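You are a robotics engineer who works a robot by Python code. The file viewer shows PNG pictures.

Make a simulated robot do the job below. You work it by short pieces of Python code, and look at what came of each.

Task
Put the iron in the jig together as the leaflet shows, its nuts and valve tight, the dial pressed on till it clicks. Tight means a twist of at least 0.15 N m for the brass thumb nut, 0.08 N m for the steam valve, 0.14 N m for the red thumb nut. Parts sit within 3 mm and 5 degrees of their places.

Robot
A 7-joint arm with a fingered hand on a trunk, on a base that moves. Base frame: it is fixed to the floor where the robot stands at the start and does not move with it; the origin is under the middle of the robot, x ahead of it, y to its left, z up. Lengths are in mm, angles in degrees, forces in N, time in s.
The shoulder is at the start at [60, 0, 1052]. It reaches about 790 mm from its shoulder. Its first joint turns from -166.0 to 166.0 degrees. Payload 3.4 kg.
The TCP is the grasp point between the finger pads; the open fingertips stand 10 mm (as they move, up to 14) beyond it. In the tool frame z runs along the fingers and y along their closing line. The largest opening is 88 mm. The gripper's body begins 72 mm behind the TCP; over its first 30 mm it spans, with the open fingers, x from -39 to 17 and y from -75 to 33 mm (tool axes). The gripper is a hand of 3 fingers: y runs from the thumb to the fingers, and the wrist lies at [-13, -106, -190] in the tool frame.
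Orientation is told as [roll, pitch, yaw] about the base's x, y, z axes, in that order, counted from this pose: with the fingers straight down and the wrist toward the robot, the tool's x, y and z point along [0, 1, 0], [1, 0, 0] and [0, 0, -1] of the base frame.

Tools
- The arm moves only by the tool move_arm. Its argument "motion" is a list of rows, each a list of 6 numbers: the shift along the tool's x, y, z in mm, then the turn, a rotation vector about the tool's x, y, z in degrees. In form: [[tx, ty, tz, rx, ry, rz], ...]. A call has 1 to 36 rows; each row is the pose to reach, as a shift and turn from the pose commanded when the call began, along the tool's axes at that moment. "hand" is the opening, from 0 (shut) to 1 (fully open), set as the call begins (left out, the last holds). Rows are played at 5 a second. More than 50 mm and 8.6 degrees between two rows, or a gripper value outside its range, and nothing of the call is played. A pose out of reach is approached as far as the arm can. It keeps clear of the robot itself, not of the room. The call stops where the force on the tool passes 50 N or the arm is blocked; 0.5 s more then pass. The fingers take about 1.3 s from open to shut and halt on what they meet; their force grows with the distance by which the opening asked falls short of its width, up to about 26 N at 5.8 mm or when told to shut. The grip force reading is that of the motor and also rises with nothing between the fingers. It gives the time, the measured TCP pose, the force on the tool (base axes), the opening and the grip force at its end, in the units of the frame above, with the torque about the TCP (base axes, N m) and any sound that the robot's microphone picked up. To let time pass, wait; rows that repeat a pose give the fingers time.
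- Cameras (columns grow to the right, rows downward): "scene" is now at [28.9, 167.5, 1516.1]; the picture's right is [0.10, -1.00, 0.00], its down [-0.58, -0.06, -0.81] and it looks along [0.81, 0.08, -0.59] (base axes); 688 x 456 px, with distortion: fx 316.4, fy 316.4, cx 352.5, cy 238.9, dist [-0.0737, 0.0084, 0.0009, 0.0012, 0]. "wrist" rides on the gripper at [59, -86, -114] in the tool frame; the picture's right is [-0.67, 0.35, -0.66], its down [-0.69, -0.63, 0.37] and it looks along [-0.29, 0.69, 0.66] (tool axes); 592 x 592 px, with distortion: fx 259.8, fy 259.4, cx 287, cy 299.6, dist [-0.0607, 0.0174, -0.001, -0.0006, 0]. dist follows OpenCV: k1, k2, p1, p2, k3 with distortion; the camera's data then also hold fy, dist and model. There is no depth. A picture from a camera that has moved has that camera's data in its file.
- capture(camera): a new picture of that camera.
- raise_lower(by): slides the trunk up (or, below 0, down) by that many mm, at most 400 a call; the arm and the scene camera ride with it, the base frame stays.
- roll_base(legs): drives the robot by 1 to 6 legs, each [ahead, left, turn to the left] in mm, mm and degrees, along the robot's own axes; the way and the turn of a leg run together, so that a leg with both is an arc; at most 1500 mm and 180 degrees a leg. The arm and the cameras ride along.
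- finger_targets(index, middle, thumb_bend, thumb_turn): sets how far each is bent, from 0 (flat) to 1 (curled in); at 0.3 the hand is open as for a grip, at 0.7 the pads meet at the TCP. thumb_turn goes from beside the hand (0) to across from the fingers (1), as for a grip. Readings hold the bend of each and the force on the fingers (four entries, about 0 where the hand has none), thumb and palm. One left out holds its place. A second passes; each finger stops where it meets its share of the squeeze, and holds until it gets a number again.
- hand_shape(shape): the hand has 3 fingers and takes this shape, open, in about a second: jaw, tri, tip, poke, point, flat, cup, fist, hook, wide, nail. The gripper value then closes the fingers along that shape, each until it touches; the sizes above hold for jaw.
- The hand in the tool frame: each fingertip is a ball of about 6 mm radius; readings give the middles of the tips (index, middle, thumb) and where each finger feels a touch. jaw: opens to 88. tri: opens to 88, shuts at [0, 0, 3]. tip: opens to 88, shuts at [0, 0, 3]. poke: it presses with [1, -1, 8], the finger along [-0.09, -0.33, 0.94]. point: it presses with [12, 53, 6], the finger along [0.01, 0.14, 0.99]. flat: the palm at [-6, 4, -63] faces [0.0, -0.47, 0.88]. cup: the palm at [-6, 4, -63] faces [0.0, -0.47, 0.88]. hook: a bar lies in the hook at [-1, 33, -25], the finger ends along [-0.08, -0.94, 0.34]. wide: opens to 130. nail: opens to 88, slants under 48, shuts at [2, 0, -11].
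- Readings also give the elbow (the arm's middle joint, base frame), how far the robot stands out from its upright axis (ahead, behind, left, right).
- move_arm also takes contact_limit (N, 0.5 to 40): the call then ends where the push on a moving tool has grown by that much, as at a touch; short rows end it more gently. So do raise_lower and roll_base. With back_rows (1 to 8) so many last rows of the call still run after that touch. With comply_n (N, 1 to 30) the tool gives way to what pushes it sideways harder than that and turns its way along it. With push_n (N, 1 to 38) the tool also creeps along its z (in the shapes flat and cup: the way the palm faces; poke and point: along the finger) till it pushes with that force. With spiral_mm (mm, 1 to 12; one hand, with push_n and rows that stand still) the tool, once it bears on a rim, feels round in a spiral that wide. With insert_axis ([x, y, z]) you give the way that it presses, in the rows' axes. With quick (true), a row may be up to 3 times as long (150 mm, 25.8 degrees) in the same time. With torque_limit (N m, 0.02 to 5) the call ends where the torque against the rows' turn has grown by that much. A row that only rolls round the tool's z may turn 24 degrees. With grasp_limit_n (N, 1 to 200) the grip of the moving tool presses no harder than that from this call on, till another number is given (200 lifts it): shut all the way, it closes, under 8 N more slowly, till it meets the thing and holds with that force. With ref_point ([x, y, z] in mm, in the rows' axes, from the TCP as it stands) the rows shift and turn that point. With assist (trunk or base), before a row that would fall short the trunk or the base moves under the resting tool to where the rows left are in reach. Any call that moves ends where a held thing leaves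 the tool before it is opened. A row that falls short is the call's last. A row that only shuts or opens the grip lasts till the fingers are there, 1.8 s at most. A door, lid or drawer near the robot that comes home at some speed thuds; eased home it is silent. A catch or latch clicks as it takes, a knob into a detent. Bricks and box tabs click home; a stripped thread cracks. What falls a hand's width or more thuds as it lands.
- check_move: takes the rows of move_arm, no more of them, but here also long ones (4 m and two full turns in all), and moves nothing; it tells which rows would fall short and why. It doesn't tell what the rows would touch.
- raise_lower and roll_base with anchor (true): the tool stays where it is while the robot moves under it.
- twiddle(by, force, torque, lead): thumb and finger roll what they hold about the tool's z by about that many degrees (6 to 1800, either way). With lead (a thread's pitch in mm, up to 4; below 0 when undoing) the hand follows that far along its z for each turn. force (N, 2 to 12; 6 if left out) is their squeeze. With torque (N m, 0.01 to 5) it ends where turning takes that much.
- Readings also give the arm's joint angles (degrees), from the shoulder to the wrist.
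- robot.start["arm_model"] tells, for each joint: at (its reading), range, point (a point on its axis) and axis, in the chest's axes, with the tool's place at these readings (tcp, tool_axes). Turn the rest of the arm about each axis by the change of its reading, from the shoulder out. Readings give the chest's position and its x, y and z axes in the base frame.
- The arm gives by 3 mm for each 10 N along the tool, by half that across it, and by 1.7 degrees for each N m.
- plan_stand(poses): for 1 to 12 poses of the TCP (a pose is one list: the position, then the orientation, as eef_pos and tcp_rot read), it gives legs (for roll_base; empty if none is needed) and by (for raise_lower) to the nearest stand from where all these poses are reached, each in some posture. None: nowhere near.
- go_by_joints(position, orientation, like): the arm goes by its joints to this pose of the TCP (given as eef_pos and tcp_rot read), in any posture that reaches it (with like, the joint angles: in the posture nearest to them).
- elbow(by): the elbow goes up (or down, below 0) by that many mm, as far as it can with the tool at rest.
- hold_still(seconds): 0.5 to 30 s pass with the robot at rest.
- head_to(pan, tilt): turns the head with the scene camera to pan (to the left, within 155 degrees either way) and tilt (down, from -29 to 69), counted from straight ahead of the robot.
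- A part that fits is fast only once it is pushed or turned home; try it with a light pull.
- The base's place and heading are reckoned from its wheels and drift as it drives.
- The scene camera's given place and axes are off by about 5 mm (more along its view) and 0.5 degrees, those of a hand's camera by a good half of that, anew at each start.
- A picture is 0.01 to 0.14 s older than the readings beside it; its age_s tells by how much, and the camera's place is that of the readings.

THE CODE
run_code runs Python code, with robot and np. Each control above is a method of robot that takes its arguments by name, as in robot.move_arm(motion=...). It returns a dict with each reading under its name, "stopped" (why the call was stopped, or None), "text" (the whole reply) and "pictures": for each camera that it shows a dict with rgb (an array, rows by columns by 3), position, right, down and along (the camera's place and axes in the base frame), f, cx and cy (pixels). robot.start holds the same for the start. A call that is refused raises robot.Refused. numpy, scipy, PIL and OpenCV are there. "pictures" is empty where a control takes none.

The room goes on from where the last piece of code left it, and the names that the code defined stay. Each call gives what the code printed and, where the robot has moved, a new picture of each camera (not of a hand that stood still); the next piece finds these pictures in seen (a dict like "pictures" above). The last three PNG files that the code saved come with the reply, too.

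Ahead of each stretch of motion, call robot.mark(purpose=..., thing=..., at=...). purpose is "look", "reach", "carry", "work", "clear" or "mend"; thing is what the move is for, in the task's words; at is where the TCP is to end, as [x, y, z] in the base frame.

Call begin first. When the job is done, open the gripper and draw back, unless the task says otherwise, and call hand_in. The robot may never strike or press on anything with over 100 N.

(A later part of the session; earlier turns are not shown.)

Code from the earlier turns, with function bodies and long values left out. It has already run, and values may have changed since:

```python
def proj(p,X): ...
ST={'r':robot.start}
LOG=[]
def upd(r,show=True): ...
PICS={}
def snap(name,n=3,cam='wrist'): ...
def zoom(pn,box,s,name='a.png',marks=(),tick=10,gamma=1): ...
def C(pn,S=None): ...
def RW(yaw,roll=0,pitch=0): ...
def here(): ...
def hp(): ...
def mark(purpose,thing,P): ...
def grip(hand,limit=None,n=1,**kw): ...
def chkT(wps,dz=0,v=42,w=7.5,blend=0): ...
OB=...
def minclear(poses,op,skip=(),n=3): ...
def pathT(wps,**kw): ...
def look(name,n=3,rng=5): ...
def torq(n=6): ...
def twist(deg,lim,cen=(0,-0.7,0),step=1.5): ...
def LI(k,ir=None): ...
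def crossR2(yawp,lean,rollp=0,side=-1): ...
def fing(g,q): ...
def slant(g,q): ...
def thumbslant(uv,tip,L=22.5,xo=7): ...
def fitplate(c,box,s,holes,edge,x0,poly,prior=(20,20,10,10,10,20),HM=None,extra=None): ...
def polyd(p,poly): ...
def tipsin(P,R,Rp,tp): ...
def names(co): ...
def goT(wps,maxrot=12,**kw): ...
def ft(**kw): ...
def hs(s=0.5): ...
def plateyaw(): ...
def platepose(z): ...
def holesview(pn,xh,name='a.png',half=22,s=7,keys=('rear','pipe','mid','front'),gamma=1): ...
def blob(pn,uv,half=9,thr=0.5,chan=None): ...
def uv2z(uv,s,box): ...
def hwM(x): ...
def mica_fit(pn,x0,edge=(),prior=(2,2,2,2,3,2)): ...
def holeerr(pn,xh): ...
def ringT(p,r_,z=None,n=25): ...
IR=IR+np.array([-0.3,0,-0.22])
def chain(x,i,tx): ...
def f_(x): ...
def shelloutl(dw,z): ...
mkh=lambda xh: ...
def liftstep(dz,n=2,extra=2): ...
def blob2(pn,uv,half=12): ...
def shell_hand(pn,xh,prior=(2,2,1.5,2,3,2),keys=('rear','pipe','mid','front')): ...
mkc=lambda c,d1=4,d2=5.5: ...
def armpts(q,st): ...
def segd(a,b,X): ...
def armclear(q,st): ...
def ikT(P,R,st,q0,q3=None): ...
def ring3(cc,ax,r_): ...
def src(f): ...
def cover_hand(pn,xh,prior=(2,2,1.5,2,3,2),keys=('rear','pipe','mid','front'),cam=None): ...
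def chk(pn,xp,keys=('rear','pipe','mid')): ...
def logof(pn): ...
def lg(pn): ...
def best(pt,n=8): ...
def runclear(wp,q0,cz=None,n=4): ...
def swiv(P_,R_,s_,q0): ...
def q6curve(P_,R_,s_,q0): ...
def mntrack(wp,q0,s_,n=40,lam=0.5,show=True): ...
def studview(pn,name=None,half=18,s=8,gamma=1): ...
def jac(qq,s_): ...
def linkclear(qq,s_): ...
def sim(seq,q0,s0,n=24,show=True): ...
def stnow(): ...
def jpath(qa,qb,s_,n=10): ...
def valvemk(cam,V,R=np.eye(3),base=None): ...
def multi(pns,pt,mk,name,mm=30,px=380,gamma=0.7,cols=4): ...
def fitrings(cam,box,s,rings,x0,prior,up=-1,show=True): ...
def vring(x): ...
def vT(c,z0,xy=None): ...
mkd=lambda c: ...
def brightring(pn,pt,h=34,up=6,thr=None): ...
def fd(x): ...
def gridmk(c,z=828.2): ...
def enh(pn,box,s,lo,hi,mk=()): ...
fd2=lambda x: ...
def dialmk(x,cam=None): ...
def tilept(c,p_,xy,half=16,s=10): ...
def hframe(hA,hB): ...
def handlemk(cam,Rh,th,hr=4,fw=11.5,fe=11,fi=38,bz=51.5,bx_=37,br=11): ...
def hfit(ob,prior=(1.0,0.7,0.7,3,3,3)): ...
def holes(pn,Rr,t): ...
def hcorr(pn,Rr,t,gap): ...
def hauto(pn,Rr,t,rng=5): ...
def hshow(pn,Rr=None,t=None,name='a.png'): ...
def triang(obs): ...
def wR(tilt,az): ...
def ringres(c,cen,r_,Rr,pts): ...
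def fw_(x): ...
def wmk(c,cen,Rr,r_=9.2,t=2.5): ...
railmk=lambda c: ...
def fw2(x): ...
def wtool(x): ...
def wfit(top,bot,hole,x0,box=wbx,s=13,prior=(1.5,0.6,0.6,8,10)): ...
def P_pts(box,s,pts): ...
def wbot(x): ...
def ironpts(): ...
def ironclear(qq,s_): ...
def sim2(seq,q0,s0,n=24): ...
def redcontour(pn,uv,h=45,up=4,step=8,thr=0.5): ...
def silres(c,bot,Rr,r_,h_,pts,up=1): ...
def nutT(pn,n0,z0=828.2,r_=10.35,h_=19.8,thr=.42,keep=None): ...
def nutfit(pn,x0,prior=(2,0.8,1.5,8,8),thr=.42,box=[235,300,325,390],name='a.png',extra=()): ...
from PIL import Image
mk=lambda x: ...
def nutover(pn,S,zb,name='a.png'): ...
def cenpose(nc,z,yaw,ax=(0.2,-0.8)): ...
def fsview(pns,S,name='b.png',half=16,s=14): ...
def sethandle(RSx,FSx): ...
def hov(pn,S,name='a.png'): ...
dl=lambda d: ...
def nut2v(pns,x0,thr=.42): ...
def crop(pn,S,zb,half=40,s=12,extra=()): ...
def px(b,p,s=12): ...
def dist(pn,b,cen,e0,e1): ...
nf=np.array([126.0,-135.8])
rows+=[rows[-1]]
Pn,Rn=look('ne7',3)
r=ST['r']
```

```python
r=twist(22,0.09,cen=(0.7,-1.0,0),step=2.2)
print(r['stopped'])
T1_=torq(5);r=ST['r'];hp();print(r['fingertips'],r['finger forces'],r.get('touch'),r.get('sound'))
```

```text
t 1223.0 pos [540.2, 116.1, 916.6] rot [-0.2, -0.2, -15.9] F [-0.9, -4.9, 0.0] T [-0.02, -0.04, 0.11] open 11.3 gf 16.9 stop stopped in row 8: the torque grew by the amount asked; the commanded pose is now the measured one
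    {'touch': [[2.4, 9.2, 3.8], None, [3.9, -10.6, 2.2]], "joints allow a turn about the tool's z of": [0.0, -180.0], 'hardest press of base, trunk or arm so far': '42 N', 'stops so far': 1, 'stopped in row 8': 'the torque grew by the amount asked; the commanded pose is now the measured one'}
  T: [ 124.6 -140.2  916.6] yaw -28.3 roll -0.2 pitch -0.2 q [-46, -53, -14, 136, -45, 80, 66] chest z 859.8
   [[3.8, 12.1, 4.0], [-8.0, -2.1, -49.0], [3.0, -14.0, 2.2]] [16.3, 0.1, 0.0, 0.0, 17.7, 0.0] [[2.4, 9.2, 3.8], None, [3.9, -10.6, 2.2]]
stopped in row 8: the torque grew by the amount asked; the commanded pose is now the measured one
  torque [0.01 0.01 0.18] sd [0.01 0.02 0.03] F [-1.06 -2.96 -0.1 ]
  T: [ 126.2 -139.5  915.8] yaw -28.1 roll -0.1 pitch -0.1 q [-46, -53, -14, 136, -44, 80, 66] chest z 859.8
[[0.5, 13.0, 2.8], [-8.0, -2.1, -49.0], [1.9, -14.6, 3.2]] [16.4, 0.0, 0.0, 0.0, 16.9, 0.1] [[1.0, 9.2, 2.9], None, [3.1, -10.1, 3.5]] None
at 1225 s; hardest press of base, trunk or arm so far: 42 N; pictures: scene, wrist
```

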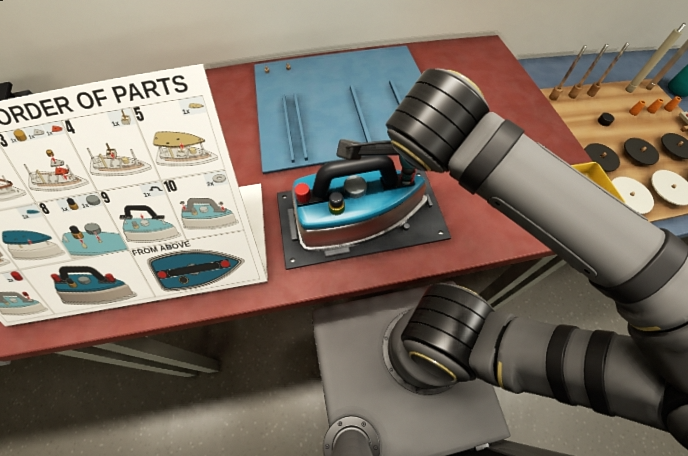

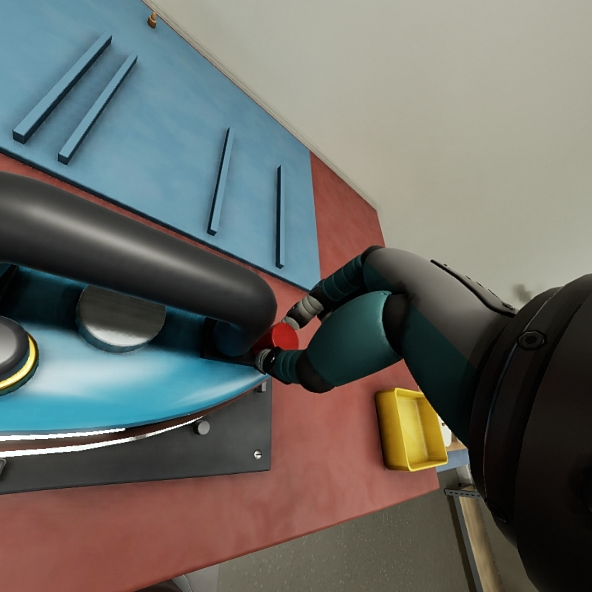

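```python
print([ (l['time'],l['ft_torque'][2]) for l in LOG[-6:]])
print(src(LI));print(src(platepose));print('IR',IR)
print('zero pose: rear',LI('rs:stud',np.zeros(3)),'front',LI('fs:stud',np.zeros(3)))
print('IR pose: rear',LI('rs:stud'),'front',LI('fs:stud'))
Pn,Rn=look('ne8',5)
nutover('ne8_w',nf,903.5)
snap('ne8',5,'scene')
zoom('ne8_s',[265,120,475,280],6,'s.png',[],gamma=.8)
print([k for k in PICS][:12])
```

```text
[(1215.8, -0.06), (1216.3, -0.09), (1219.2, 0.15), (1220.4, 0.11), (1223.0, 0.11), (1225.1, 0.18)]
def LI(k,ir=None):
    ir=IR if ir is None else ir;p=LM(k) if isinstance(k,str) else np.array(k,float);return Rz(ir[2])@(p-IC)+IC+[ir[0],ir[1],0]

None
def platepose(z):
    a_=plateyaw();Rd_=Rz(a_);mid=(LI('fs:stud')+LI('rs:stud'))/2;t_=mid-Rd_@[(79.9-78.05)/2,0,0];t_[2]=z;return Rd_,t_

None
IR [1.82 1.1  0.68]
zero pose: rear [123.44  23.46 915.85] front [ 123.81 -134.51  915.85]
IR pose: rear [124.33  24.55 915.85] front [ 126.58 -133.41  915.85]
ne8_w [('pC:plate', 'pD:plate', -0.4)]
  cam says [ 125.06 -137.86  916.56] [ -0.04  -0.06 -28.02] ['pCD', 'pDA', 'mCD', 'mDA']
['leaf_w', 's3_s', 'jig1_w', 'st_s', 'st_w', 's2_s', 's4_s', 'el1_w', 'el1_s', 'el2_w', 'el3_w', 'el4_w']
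at 1225 s; hardest press of base, trunk or arm so far: 42 N; pictures: a.png, s.png
```

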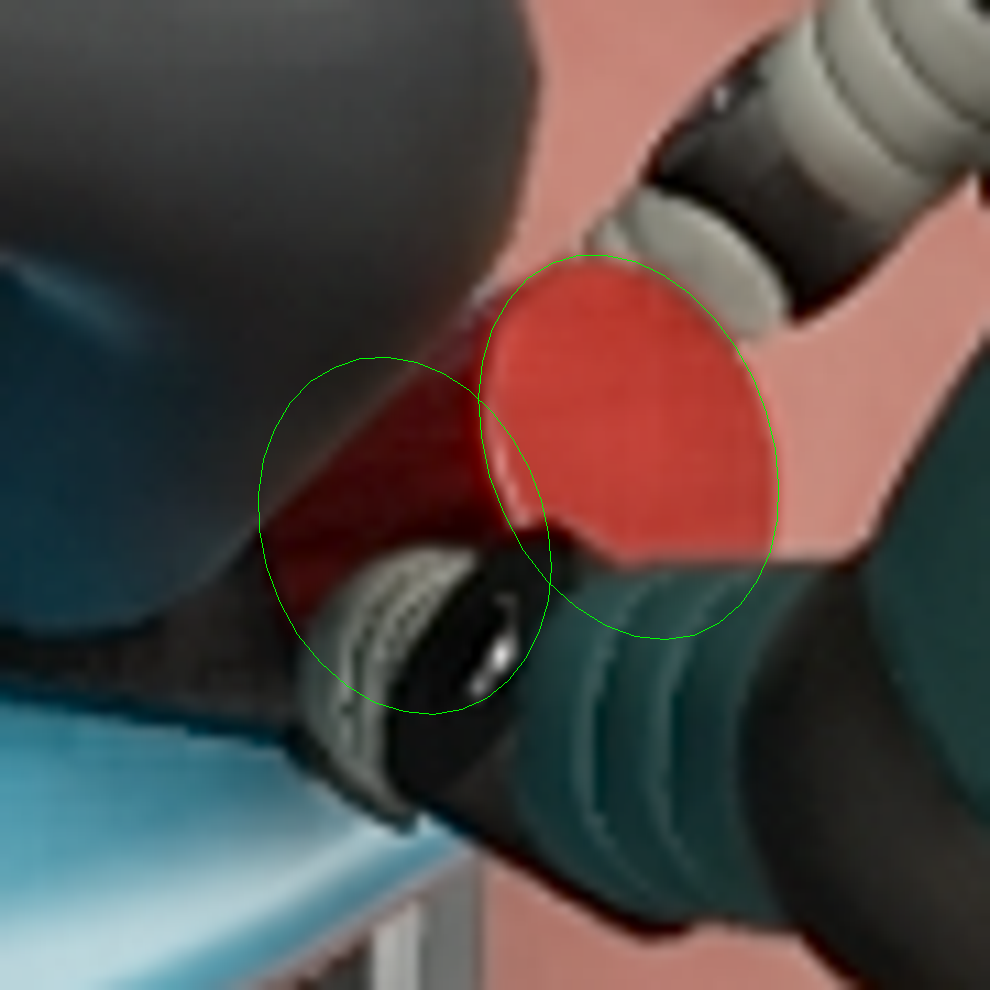

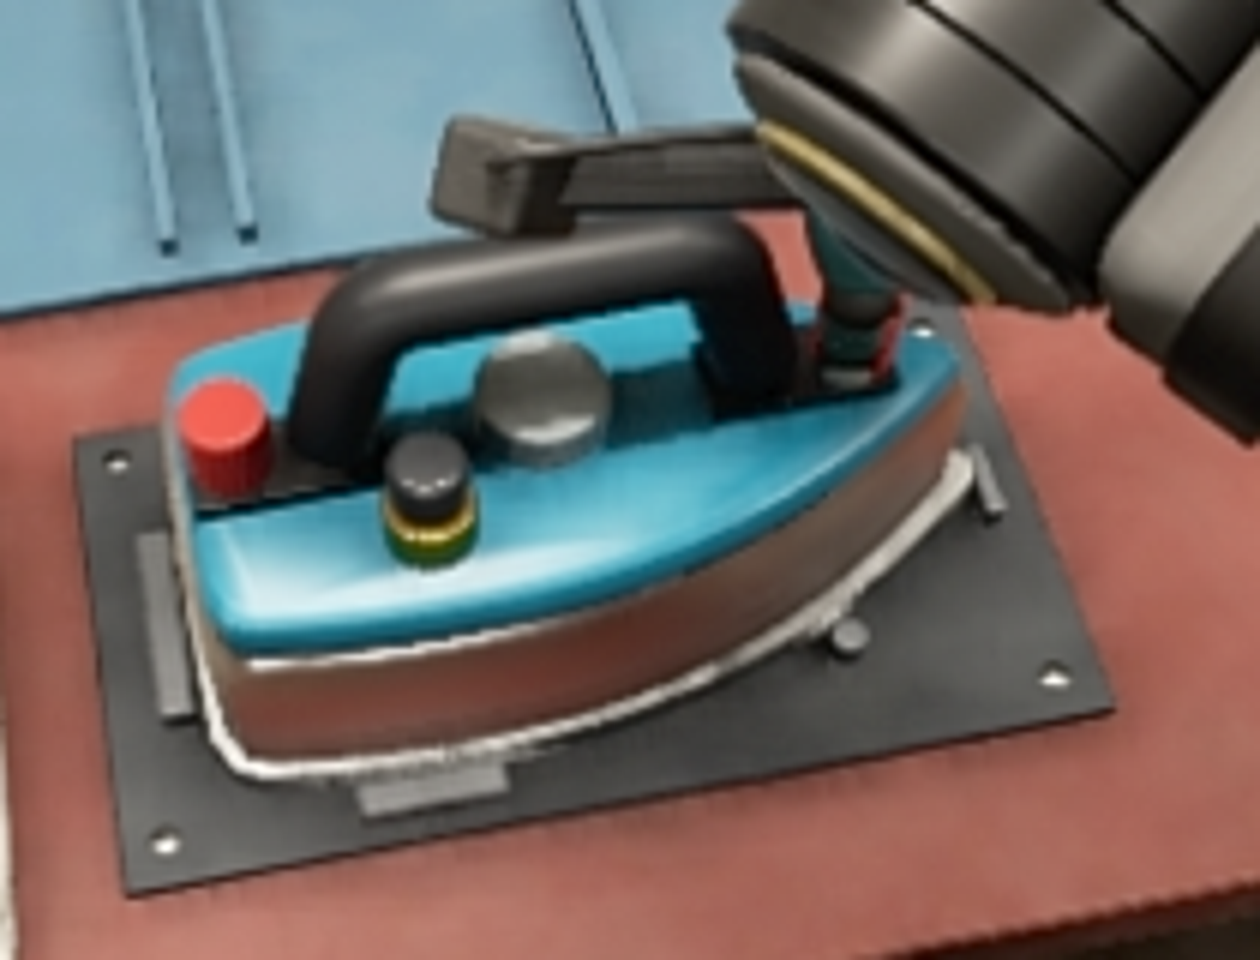

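```python
a=robot.capture(camera='wrist');print([k for k in a])
if 'ft_torque' in a:
    Ts=np.array([robot.capture(camera='wrist')['ft_torque'] for i in range(12)]);print(Ts[:,2],Ts.mean(0))
nr=nutT('ne7_w',np.array([124,22.3,903.3]),z0=903.3)
c=C('ne7_w');print(proj(c,np.r_[nr[:2],915])[0])
nutover('ne7_w',np.array([124,22.2]),903.3);
```

```text
['stopped', 'text', 'taken', 'pictures']
nut [123.15  23.71] med res 0.76
[126.62 113.15]
at 1225 s; hardest press of base, trunk or arm so far: 42 N; pictures: a.png
```

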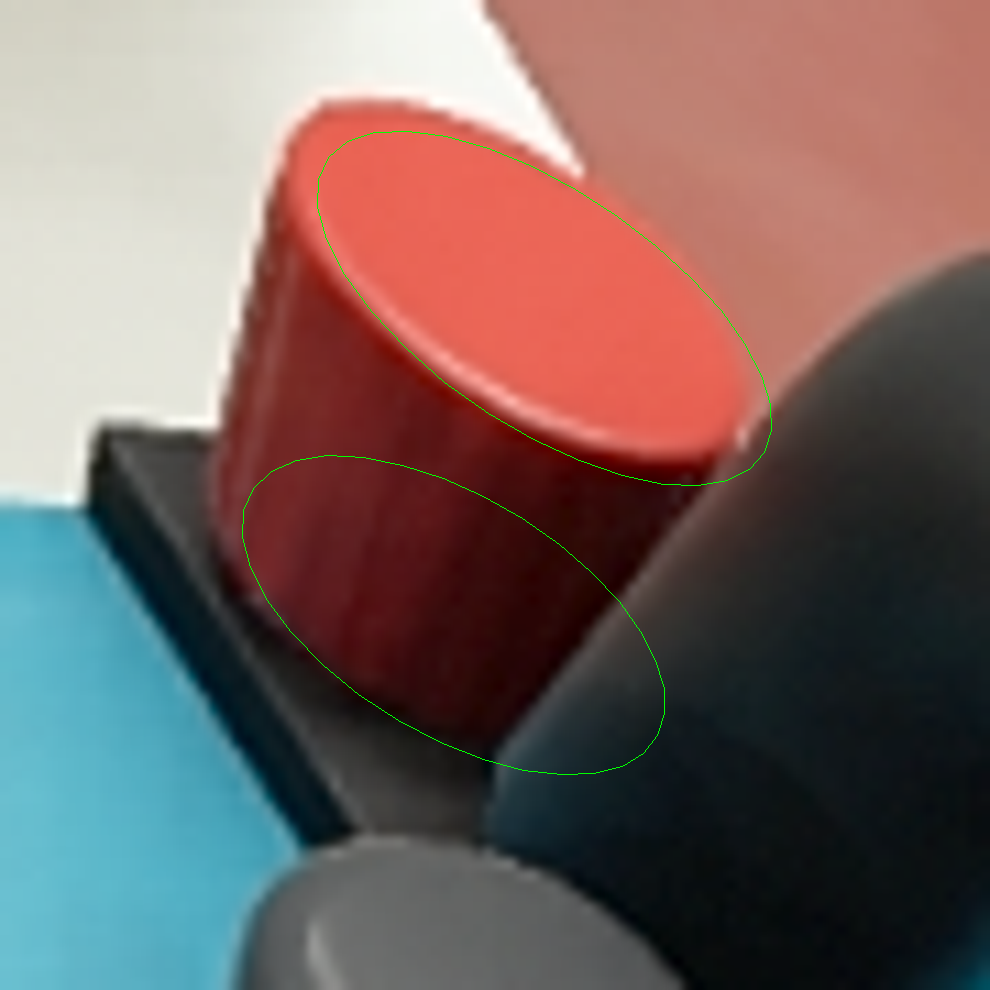

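```python
P,R=here()
seq1=[(P+[0,0,12],RW(-27,0,0)),(P+[0,-3,34],RW(-22,0,0)),(P+[2,-14,62],RW(-14,0,0))]
seq2=[(np.array([132,-185,1020.]),RW(-4,0,0)),(np.array([135,-225,1045.]),RW(0,0,0))]
qq=sim2(seq1+seq2,ST['r']['joint angles'],stnow())
print(minclear(pathT(seq1,v=10),32,skip=('fs','fs2'),n=3),chkT(seq1+seq2))
```

```text
[ 126. -140.  928.] yaw -27 [-163. -133.    0.  860.] q [-46 -53 -15 134 -45  80  64] elbow [-224. -275. 1045.] leaf,table,iron [134.  42. 122.] lim 11 err 0.0
[ 126. -143.  950.] yaw -22 [-163. -133.    0.  860.] q [-48 -54 -16 130 -44  82  57] elbow [-221. -283. 1041.] leaf,table,iron [141.  42. 129.] lim 13 err 0.0
[ 128. -154.  978.] yaw -14 [-163. -133.    0.  860.] q [-52 -56 -19 124 -44  84  46] elbow [-213. -296. 1034.] leaf,table,iron [159.  42. 129.] lim 17 err 0.0
[ 132. -185. 1020.] yaw -4 [-163. -133.    0.  860.] q [-57 -57 -24 113 -44  88  30] elbow [-198. -311. 1028.] leaf,table,iron [190.  42. 129.] lim 23 err 0.0
[ 135. -225. 1045.] yaw 0 [-163. -133.    0.  860.] q [-60 -58 -29 103 -45  92  20] elbow [-188. -319. 1025.] leaf,table,iron [221.  42. 129.] lim 23 err 0.0
[('h2', 11.9), ('handle', 20.1), ('ls', 50.5)] every row is in reach
at 1225 s; hardest press of base, trunk or arm so far: 42 N; pictures: scene, wrist
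```

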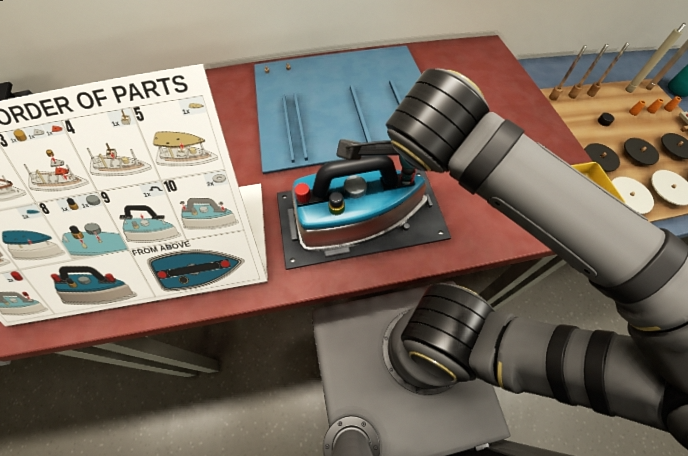

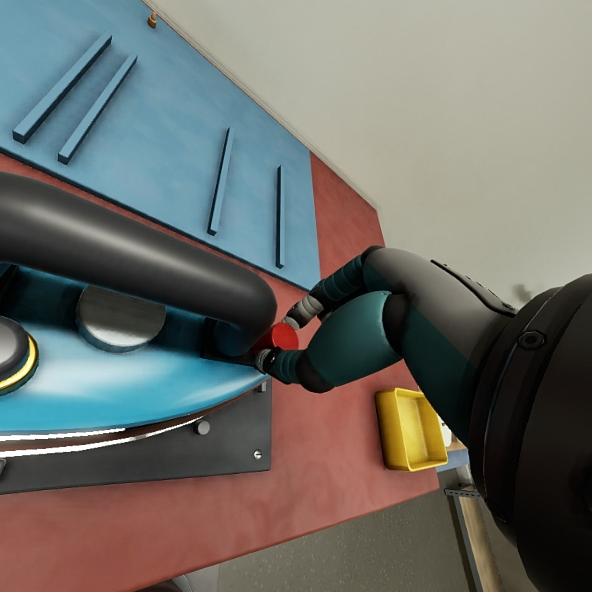

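```python
T2_=torq(3)
if T2_[2]>0.155:
    mark('clear','red thumb nut',seq2[-1][0])
    r=grip(0.37,limit=200,n=1);z0_=[r['ft_torque'][2]]
    r=goT(seq1,maxrot=16,v=14);z0_.append(r['ft_torque'][2])
    r=goT(seq2,maxrot=16,v=26,hand=1.0);z0_.append(r['ft_torque'][2])
    print('zero',z0_)
    snap('fin',7,'scene');snap('fin',5)
    zoom('fin_s',[265,120,475,280],6,'s.png',[],gamma=.8)
    Image.fromarray(robot.capture(camera='wrist')['pictures']['wrist']['rgb']).resize((1184,1184),Image.LANCZOS).save('w.png')
```

```text
torque [-0.02  0.01  0.12] sd [0.01 0.02 0.03] F [-1.53 -3.    0.13]
at 1226 s; hardest press of base, trunk or arm so far: 42 N; pictures: scene, wrist
```

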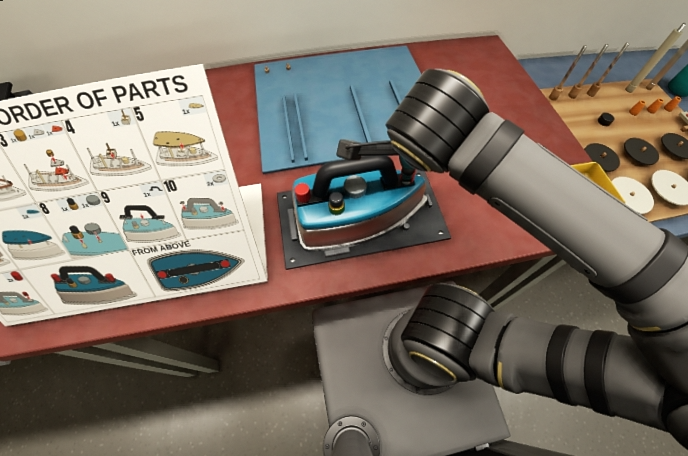

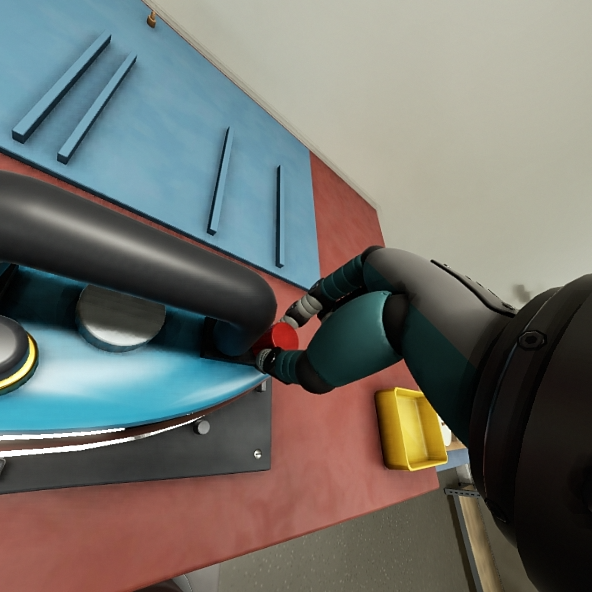

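```python
r=twist(7,0.14,cen=(1.8,-0.9,0),step=1.4)
print(r['stopped'])
Ts=[r['ft_torque'][2]];Fs=[]
for i in range(5):
    rr=robot.move_arm(motion=[[0]*6]);Ts.append(rr['ft_torque'][2]);Fs.append(rr['contact_force'])
upd(rr,False);hp();print(Ts,np.mean(Ts),np.mean(Fs,0).round(1),rr['fingertips'],rr['finger forces'],rr.get('touch'),rr.get('sound'))
```

```text
t 1227.7 pos [540.8, 118.4, 917.5] rot [-0.1, 0.0, -22.8] F [-0.6, -2.4, -0.5] T [-0.04, -0.02, 0.16] open 13.2 gf 17.3 stop None
    {'touch': [[1.8, 10.0, 4.0], None, [0.7, -9.6, 2.6]], "joints allow a turn about the tool's z of": [0.0, -180.0], 'hardest press of base, trunk or arm so far': '42 N', 'stops so far': 1}
  T: [ 125.6 -138.1  917.5] yaw -35.2 roll -0.1 pitch 0.0 q [-46, -50, -12, 136, -45, 82, 74] chest z 860.7
   [[2.0, 11.5, 3.8], [-8.0, -2.1, -49.0], [-0.2, -14.2, 1.4]] [18.1, 0.0, 0.0, 0.0, 18.5, 0.0] [[1.8, 10.0, 4.0], None, [0.7, -9.6, 2.6]]
None
  T: [ 125.7 -138.4  917.5] yaw -35.1 roll -0.1 pitch 0.0 q [-46, -50, -12, 136, -45, 82, 74] chest z 860.7
[0.16, 0.17, 0.18, 0.13, 0.18, 0.21] 0.17166666666666666 [-0.4 -1.7  0.5] [[2.0, 11.5, 3.8], [-8.0, -2.1, -49.0], [1.1, -14.3, 2.0]] [17.7, 0.1, 0.0, 0.0, 17.6, 0.0] [[1.4, 9.7, 4.9], None, [2.7, -10.3, 2.0]] None
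at 1229 s; hardest press of base, trunk or arm so far: 42 N; pictures: scene, wrist
```

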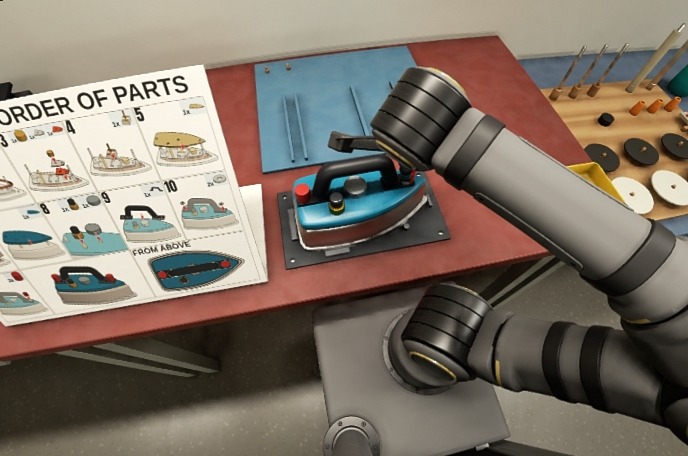

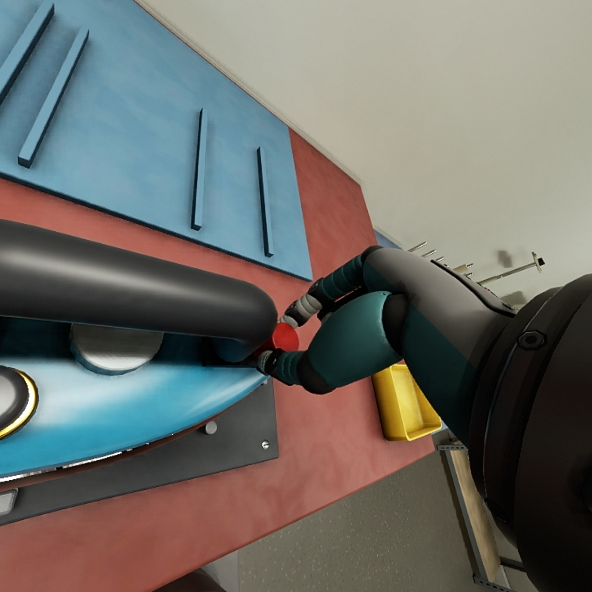

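```python
P,R=here()
seq1=[(P+[0,0,12],RW(-32,0,0)),(P+[0,-3,34],RW(-25,0,0)),(P+[2,-14,62],RW(-16,0,0))]
print(minclear(pathT(seq1,v=8),30,skip=('fs','fs2'),n=2))
mark('clear','red thumb nut',seq2[-1][0])
r=grip(0.34,limit=200,n=1);z0_=[r['ft_torque'][2]]
r=goT(seq1,maxrot=22,v=14);z0_.append(r['ft_torque'][2])
r=goT(seq2,maxrot=20,v=26,hand=1.0);z0_.append(r['ft_torque'][2])
print('zero',z0_)
snap('fin',7,'scene');snap('fin',5)
zoom('fin_s',[265,120,475,280],6,'s.png',[],gamma=.8)
Image.fromarray(robot.capture(camera='wrist')['pictures']['wrist']['rgb']).resize((1184,1184),Image.LANCZOS).save('w.png')
```

```text
[('h2', 9.2), ('handle', 16.3)]
t 1230.6 pos [540.9, 118.5, 917.4] rot [-0.1, 0.0, -23.1] F [0.5, -0.1, -0.1] T [0.0, 0.01, 0.01] open 31.6 gf 0.1 stop None
    {'mean force': [-0.14, -0.4, 0.11], "joints allow a turn about the tool's z of": [0.0, -180.0], 'hardest press of base, trunk or arm so far': '42 N', 'stops so far': 1}
  tips [[1.0, 21.3, 2.7], [-6.9, -3.7, -40.1], [0.3, -22.2, 2.1]] ff [0.0, 0.1, 0.0, 0.1, 0.0, 0.1]
t 1232.2 pos [545.8, 104.9, 978.4] rot [0.0, -0.1, -3.6] F [-0.4, -1.5, -0.4] T [0.0, -0.01, 0.01] open 31.9 gf 0.1 stop None
    {"joints allow a turn about the tool's z of": [90.0, -140.0], 'hardest press of base, trunk or arm so far': '42 N', 'stops so far': 1}
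  T: [ 127.6 -152.3  978.4] yaw -16.0 roll -0.0 pitch -0.1 q [-53, -55, -18, 124, -45, 86, 50] chest z 859.7
t 1233.6 pos [567.1, 33.7, 1046.4] rot [0.3, 0.0, 12.1] F [-1.0, -1.3, 0.0] T [-0.05, 0.01, 0.03] open 81.3 gf 0.1 stop None
    {"joints allow a turn about the tool's z of": [100.0, -90.0], 'hardest press of base, trunk or arm so far': '42 N', 'stops so far': 1}
  T: [ 133.2 -226.4 1046.4] yaw -0.3 roll 0.3 pitch 0.0 q [-61, -58, -28, 103, -45, 93, 21] chest z 859.8
zero [0.01, 0.01, 0.03]
at 1238 s; hardest press of base, trunk or arm so far: 42 N; pictures: scene, wrist, s.png, w.png
```

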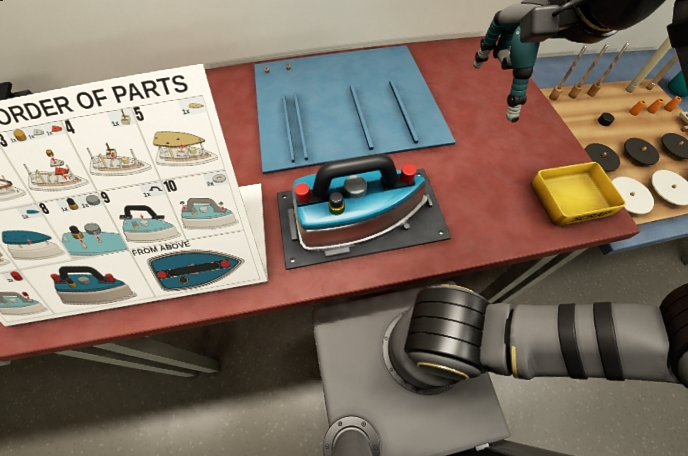

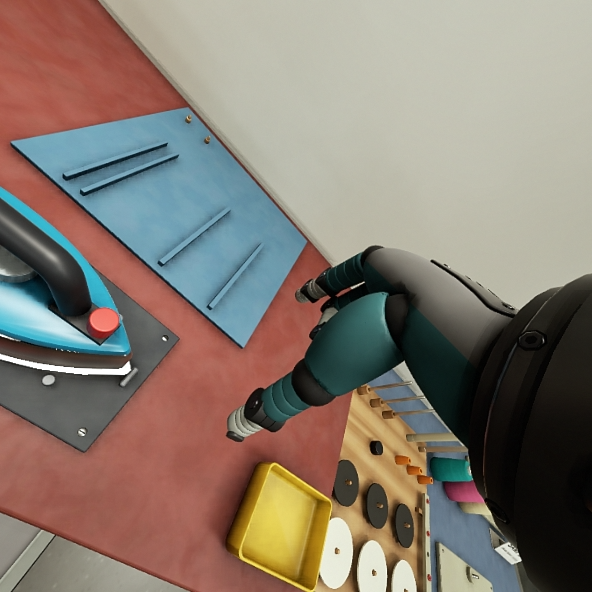

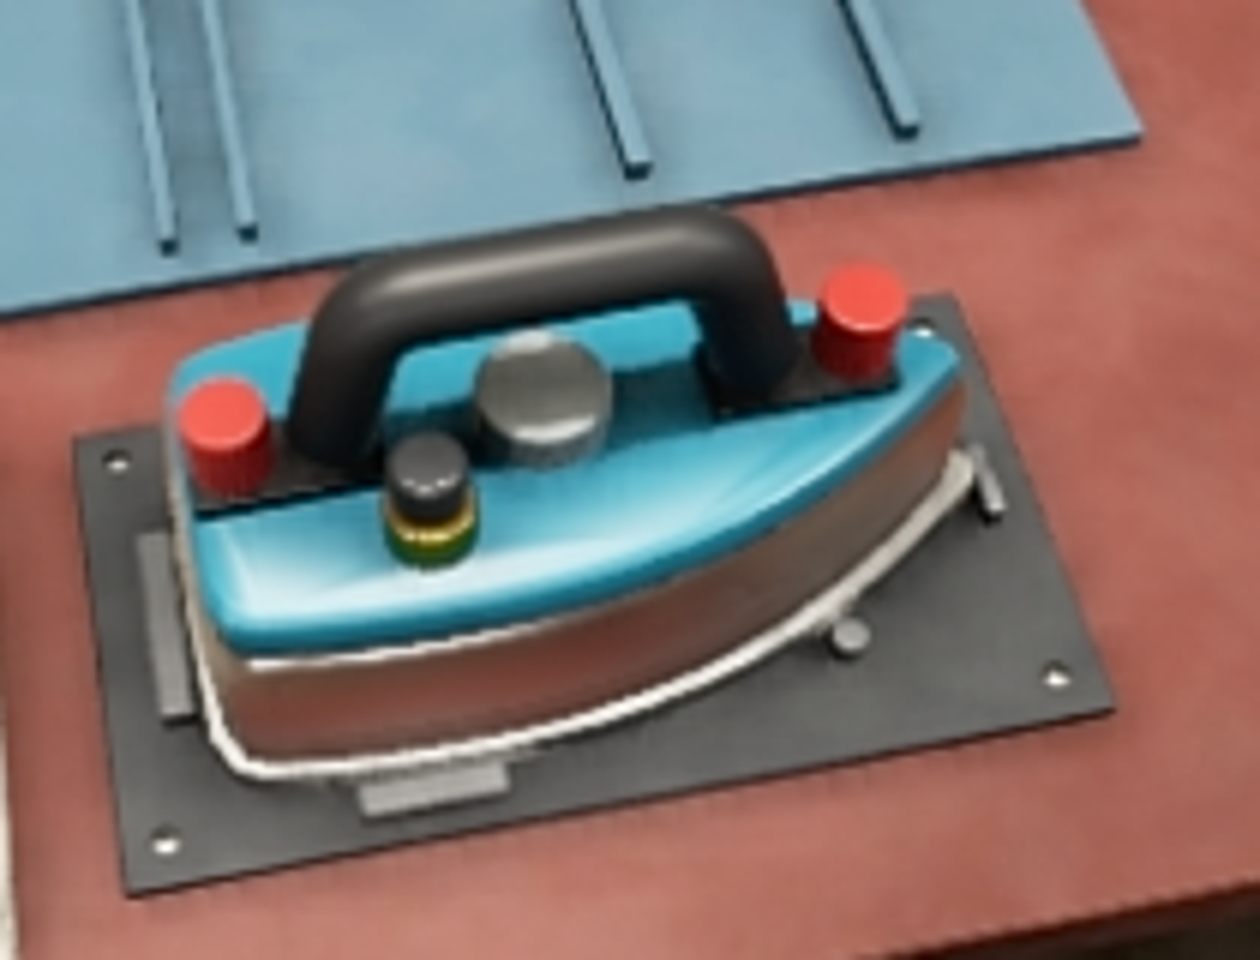

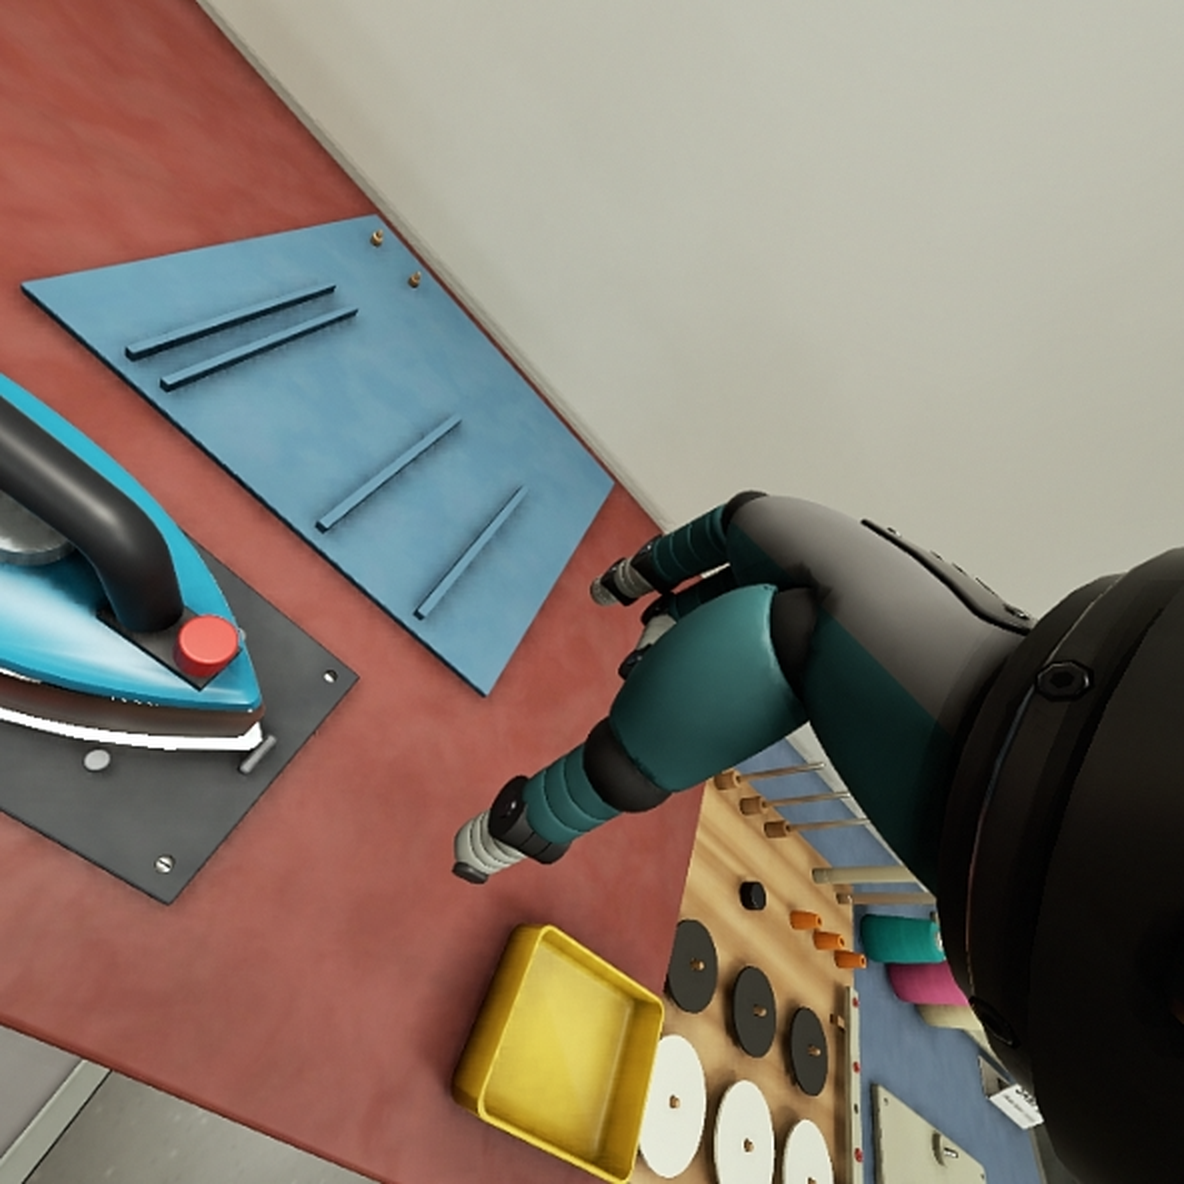

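```python
print({k:OB[k] for k in ('peg1','peg2')})
c=C('fin_w');pg=np.array([np.r_[OB[k][1],OB[k][3]] for k in ('peg1','peg2')]);print(proj(c,pg))
o=Image.new('RGB',(1500,720))
o.paste(zoom('fin_w',[170,100,230,160],12,None,[(proj(c,pg),(255,0,255))],gamma=.8),(0,0))
o.paste(zoom('fin_s',[0,180,260,320],3,None,[],gamma=1),(720,0));o.save('a.png')
Image.fromarray(robot.start['pictures']['scene']['rgb']).resize((1376,912),Image.LANCZOS).save('b.png')
print(robot.start['pictures'].keys())
```

```text
{'peg1': ('c', array([551. ,  17.3]), 5, 843), 'peg2': ('c', array([551.,  66.]), 5, 843)}
[[209.2  135.13]
 [190.75 114.64]]
dict_keys(['scene', 'wrist'])
at 1238 s; hardest press of base, trunk or arm so far: 42 N; pictures: a.png, b.png
```

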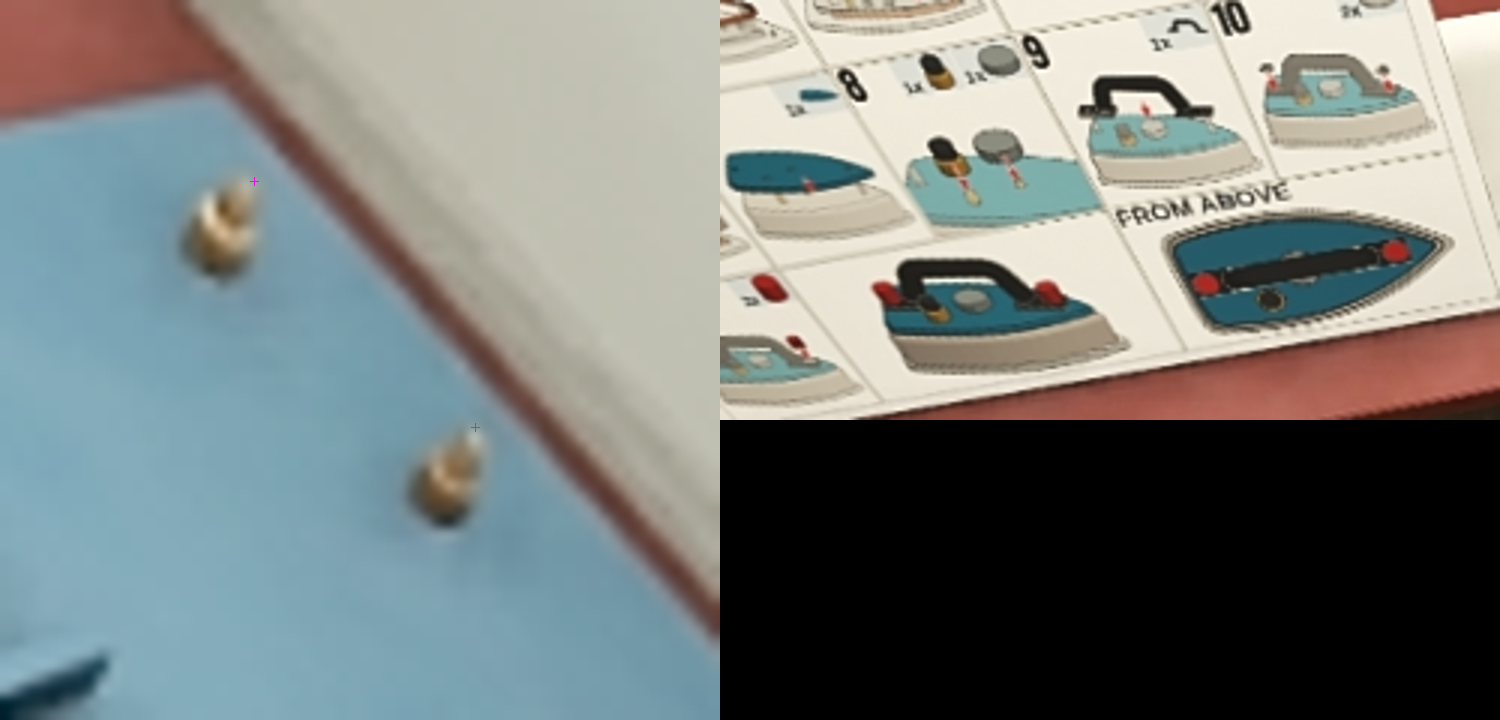

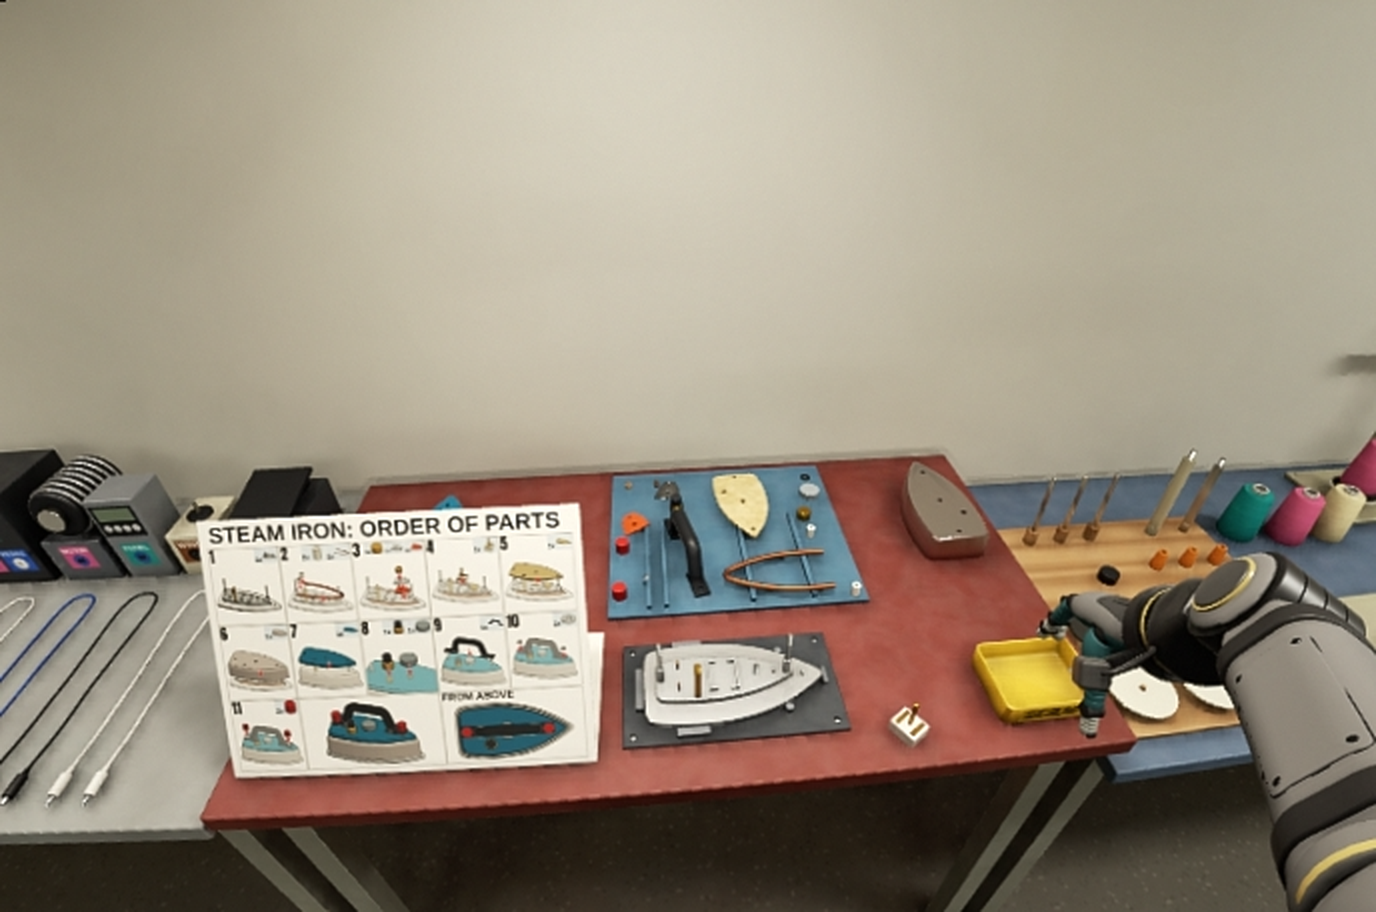

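Request:
hand_in()

```text
Handed in.
```

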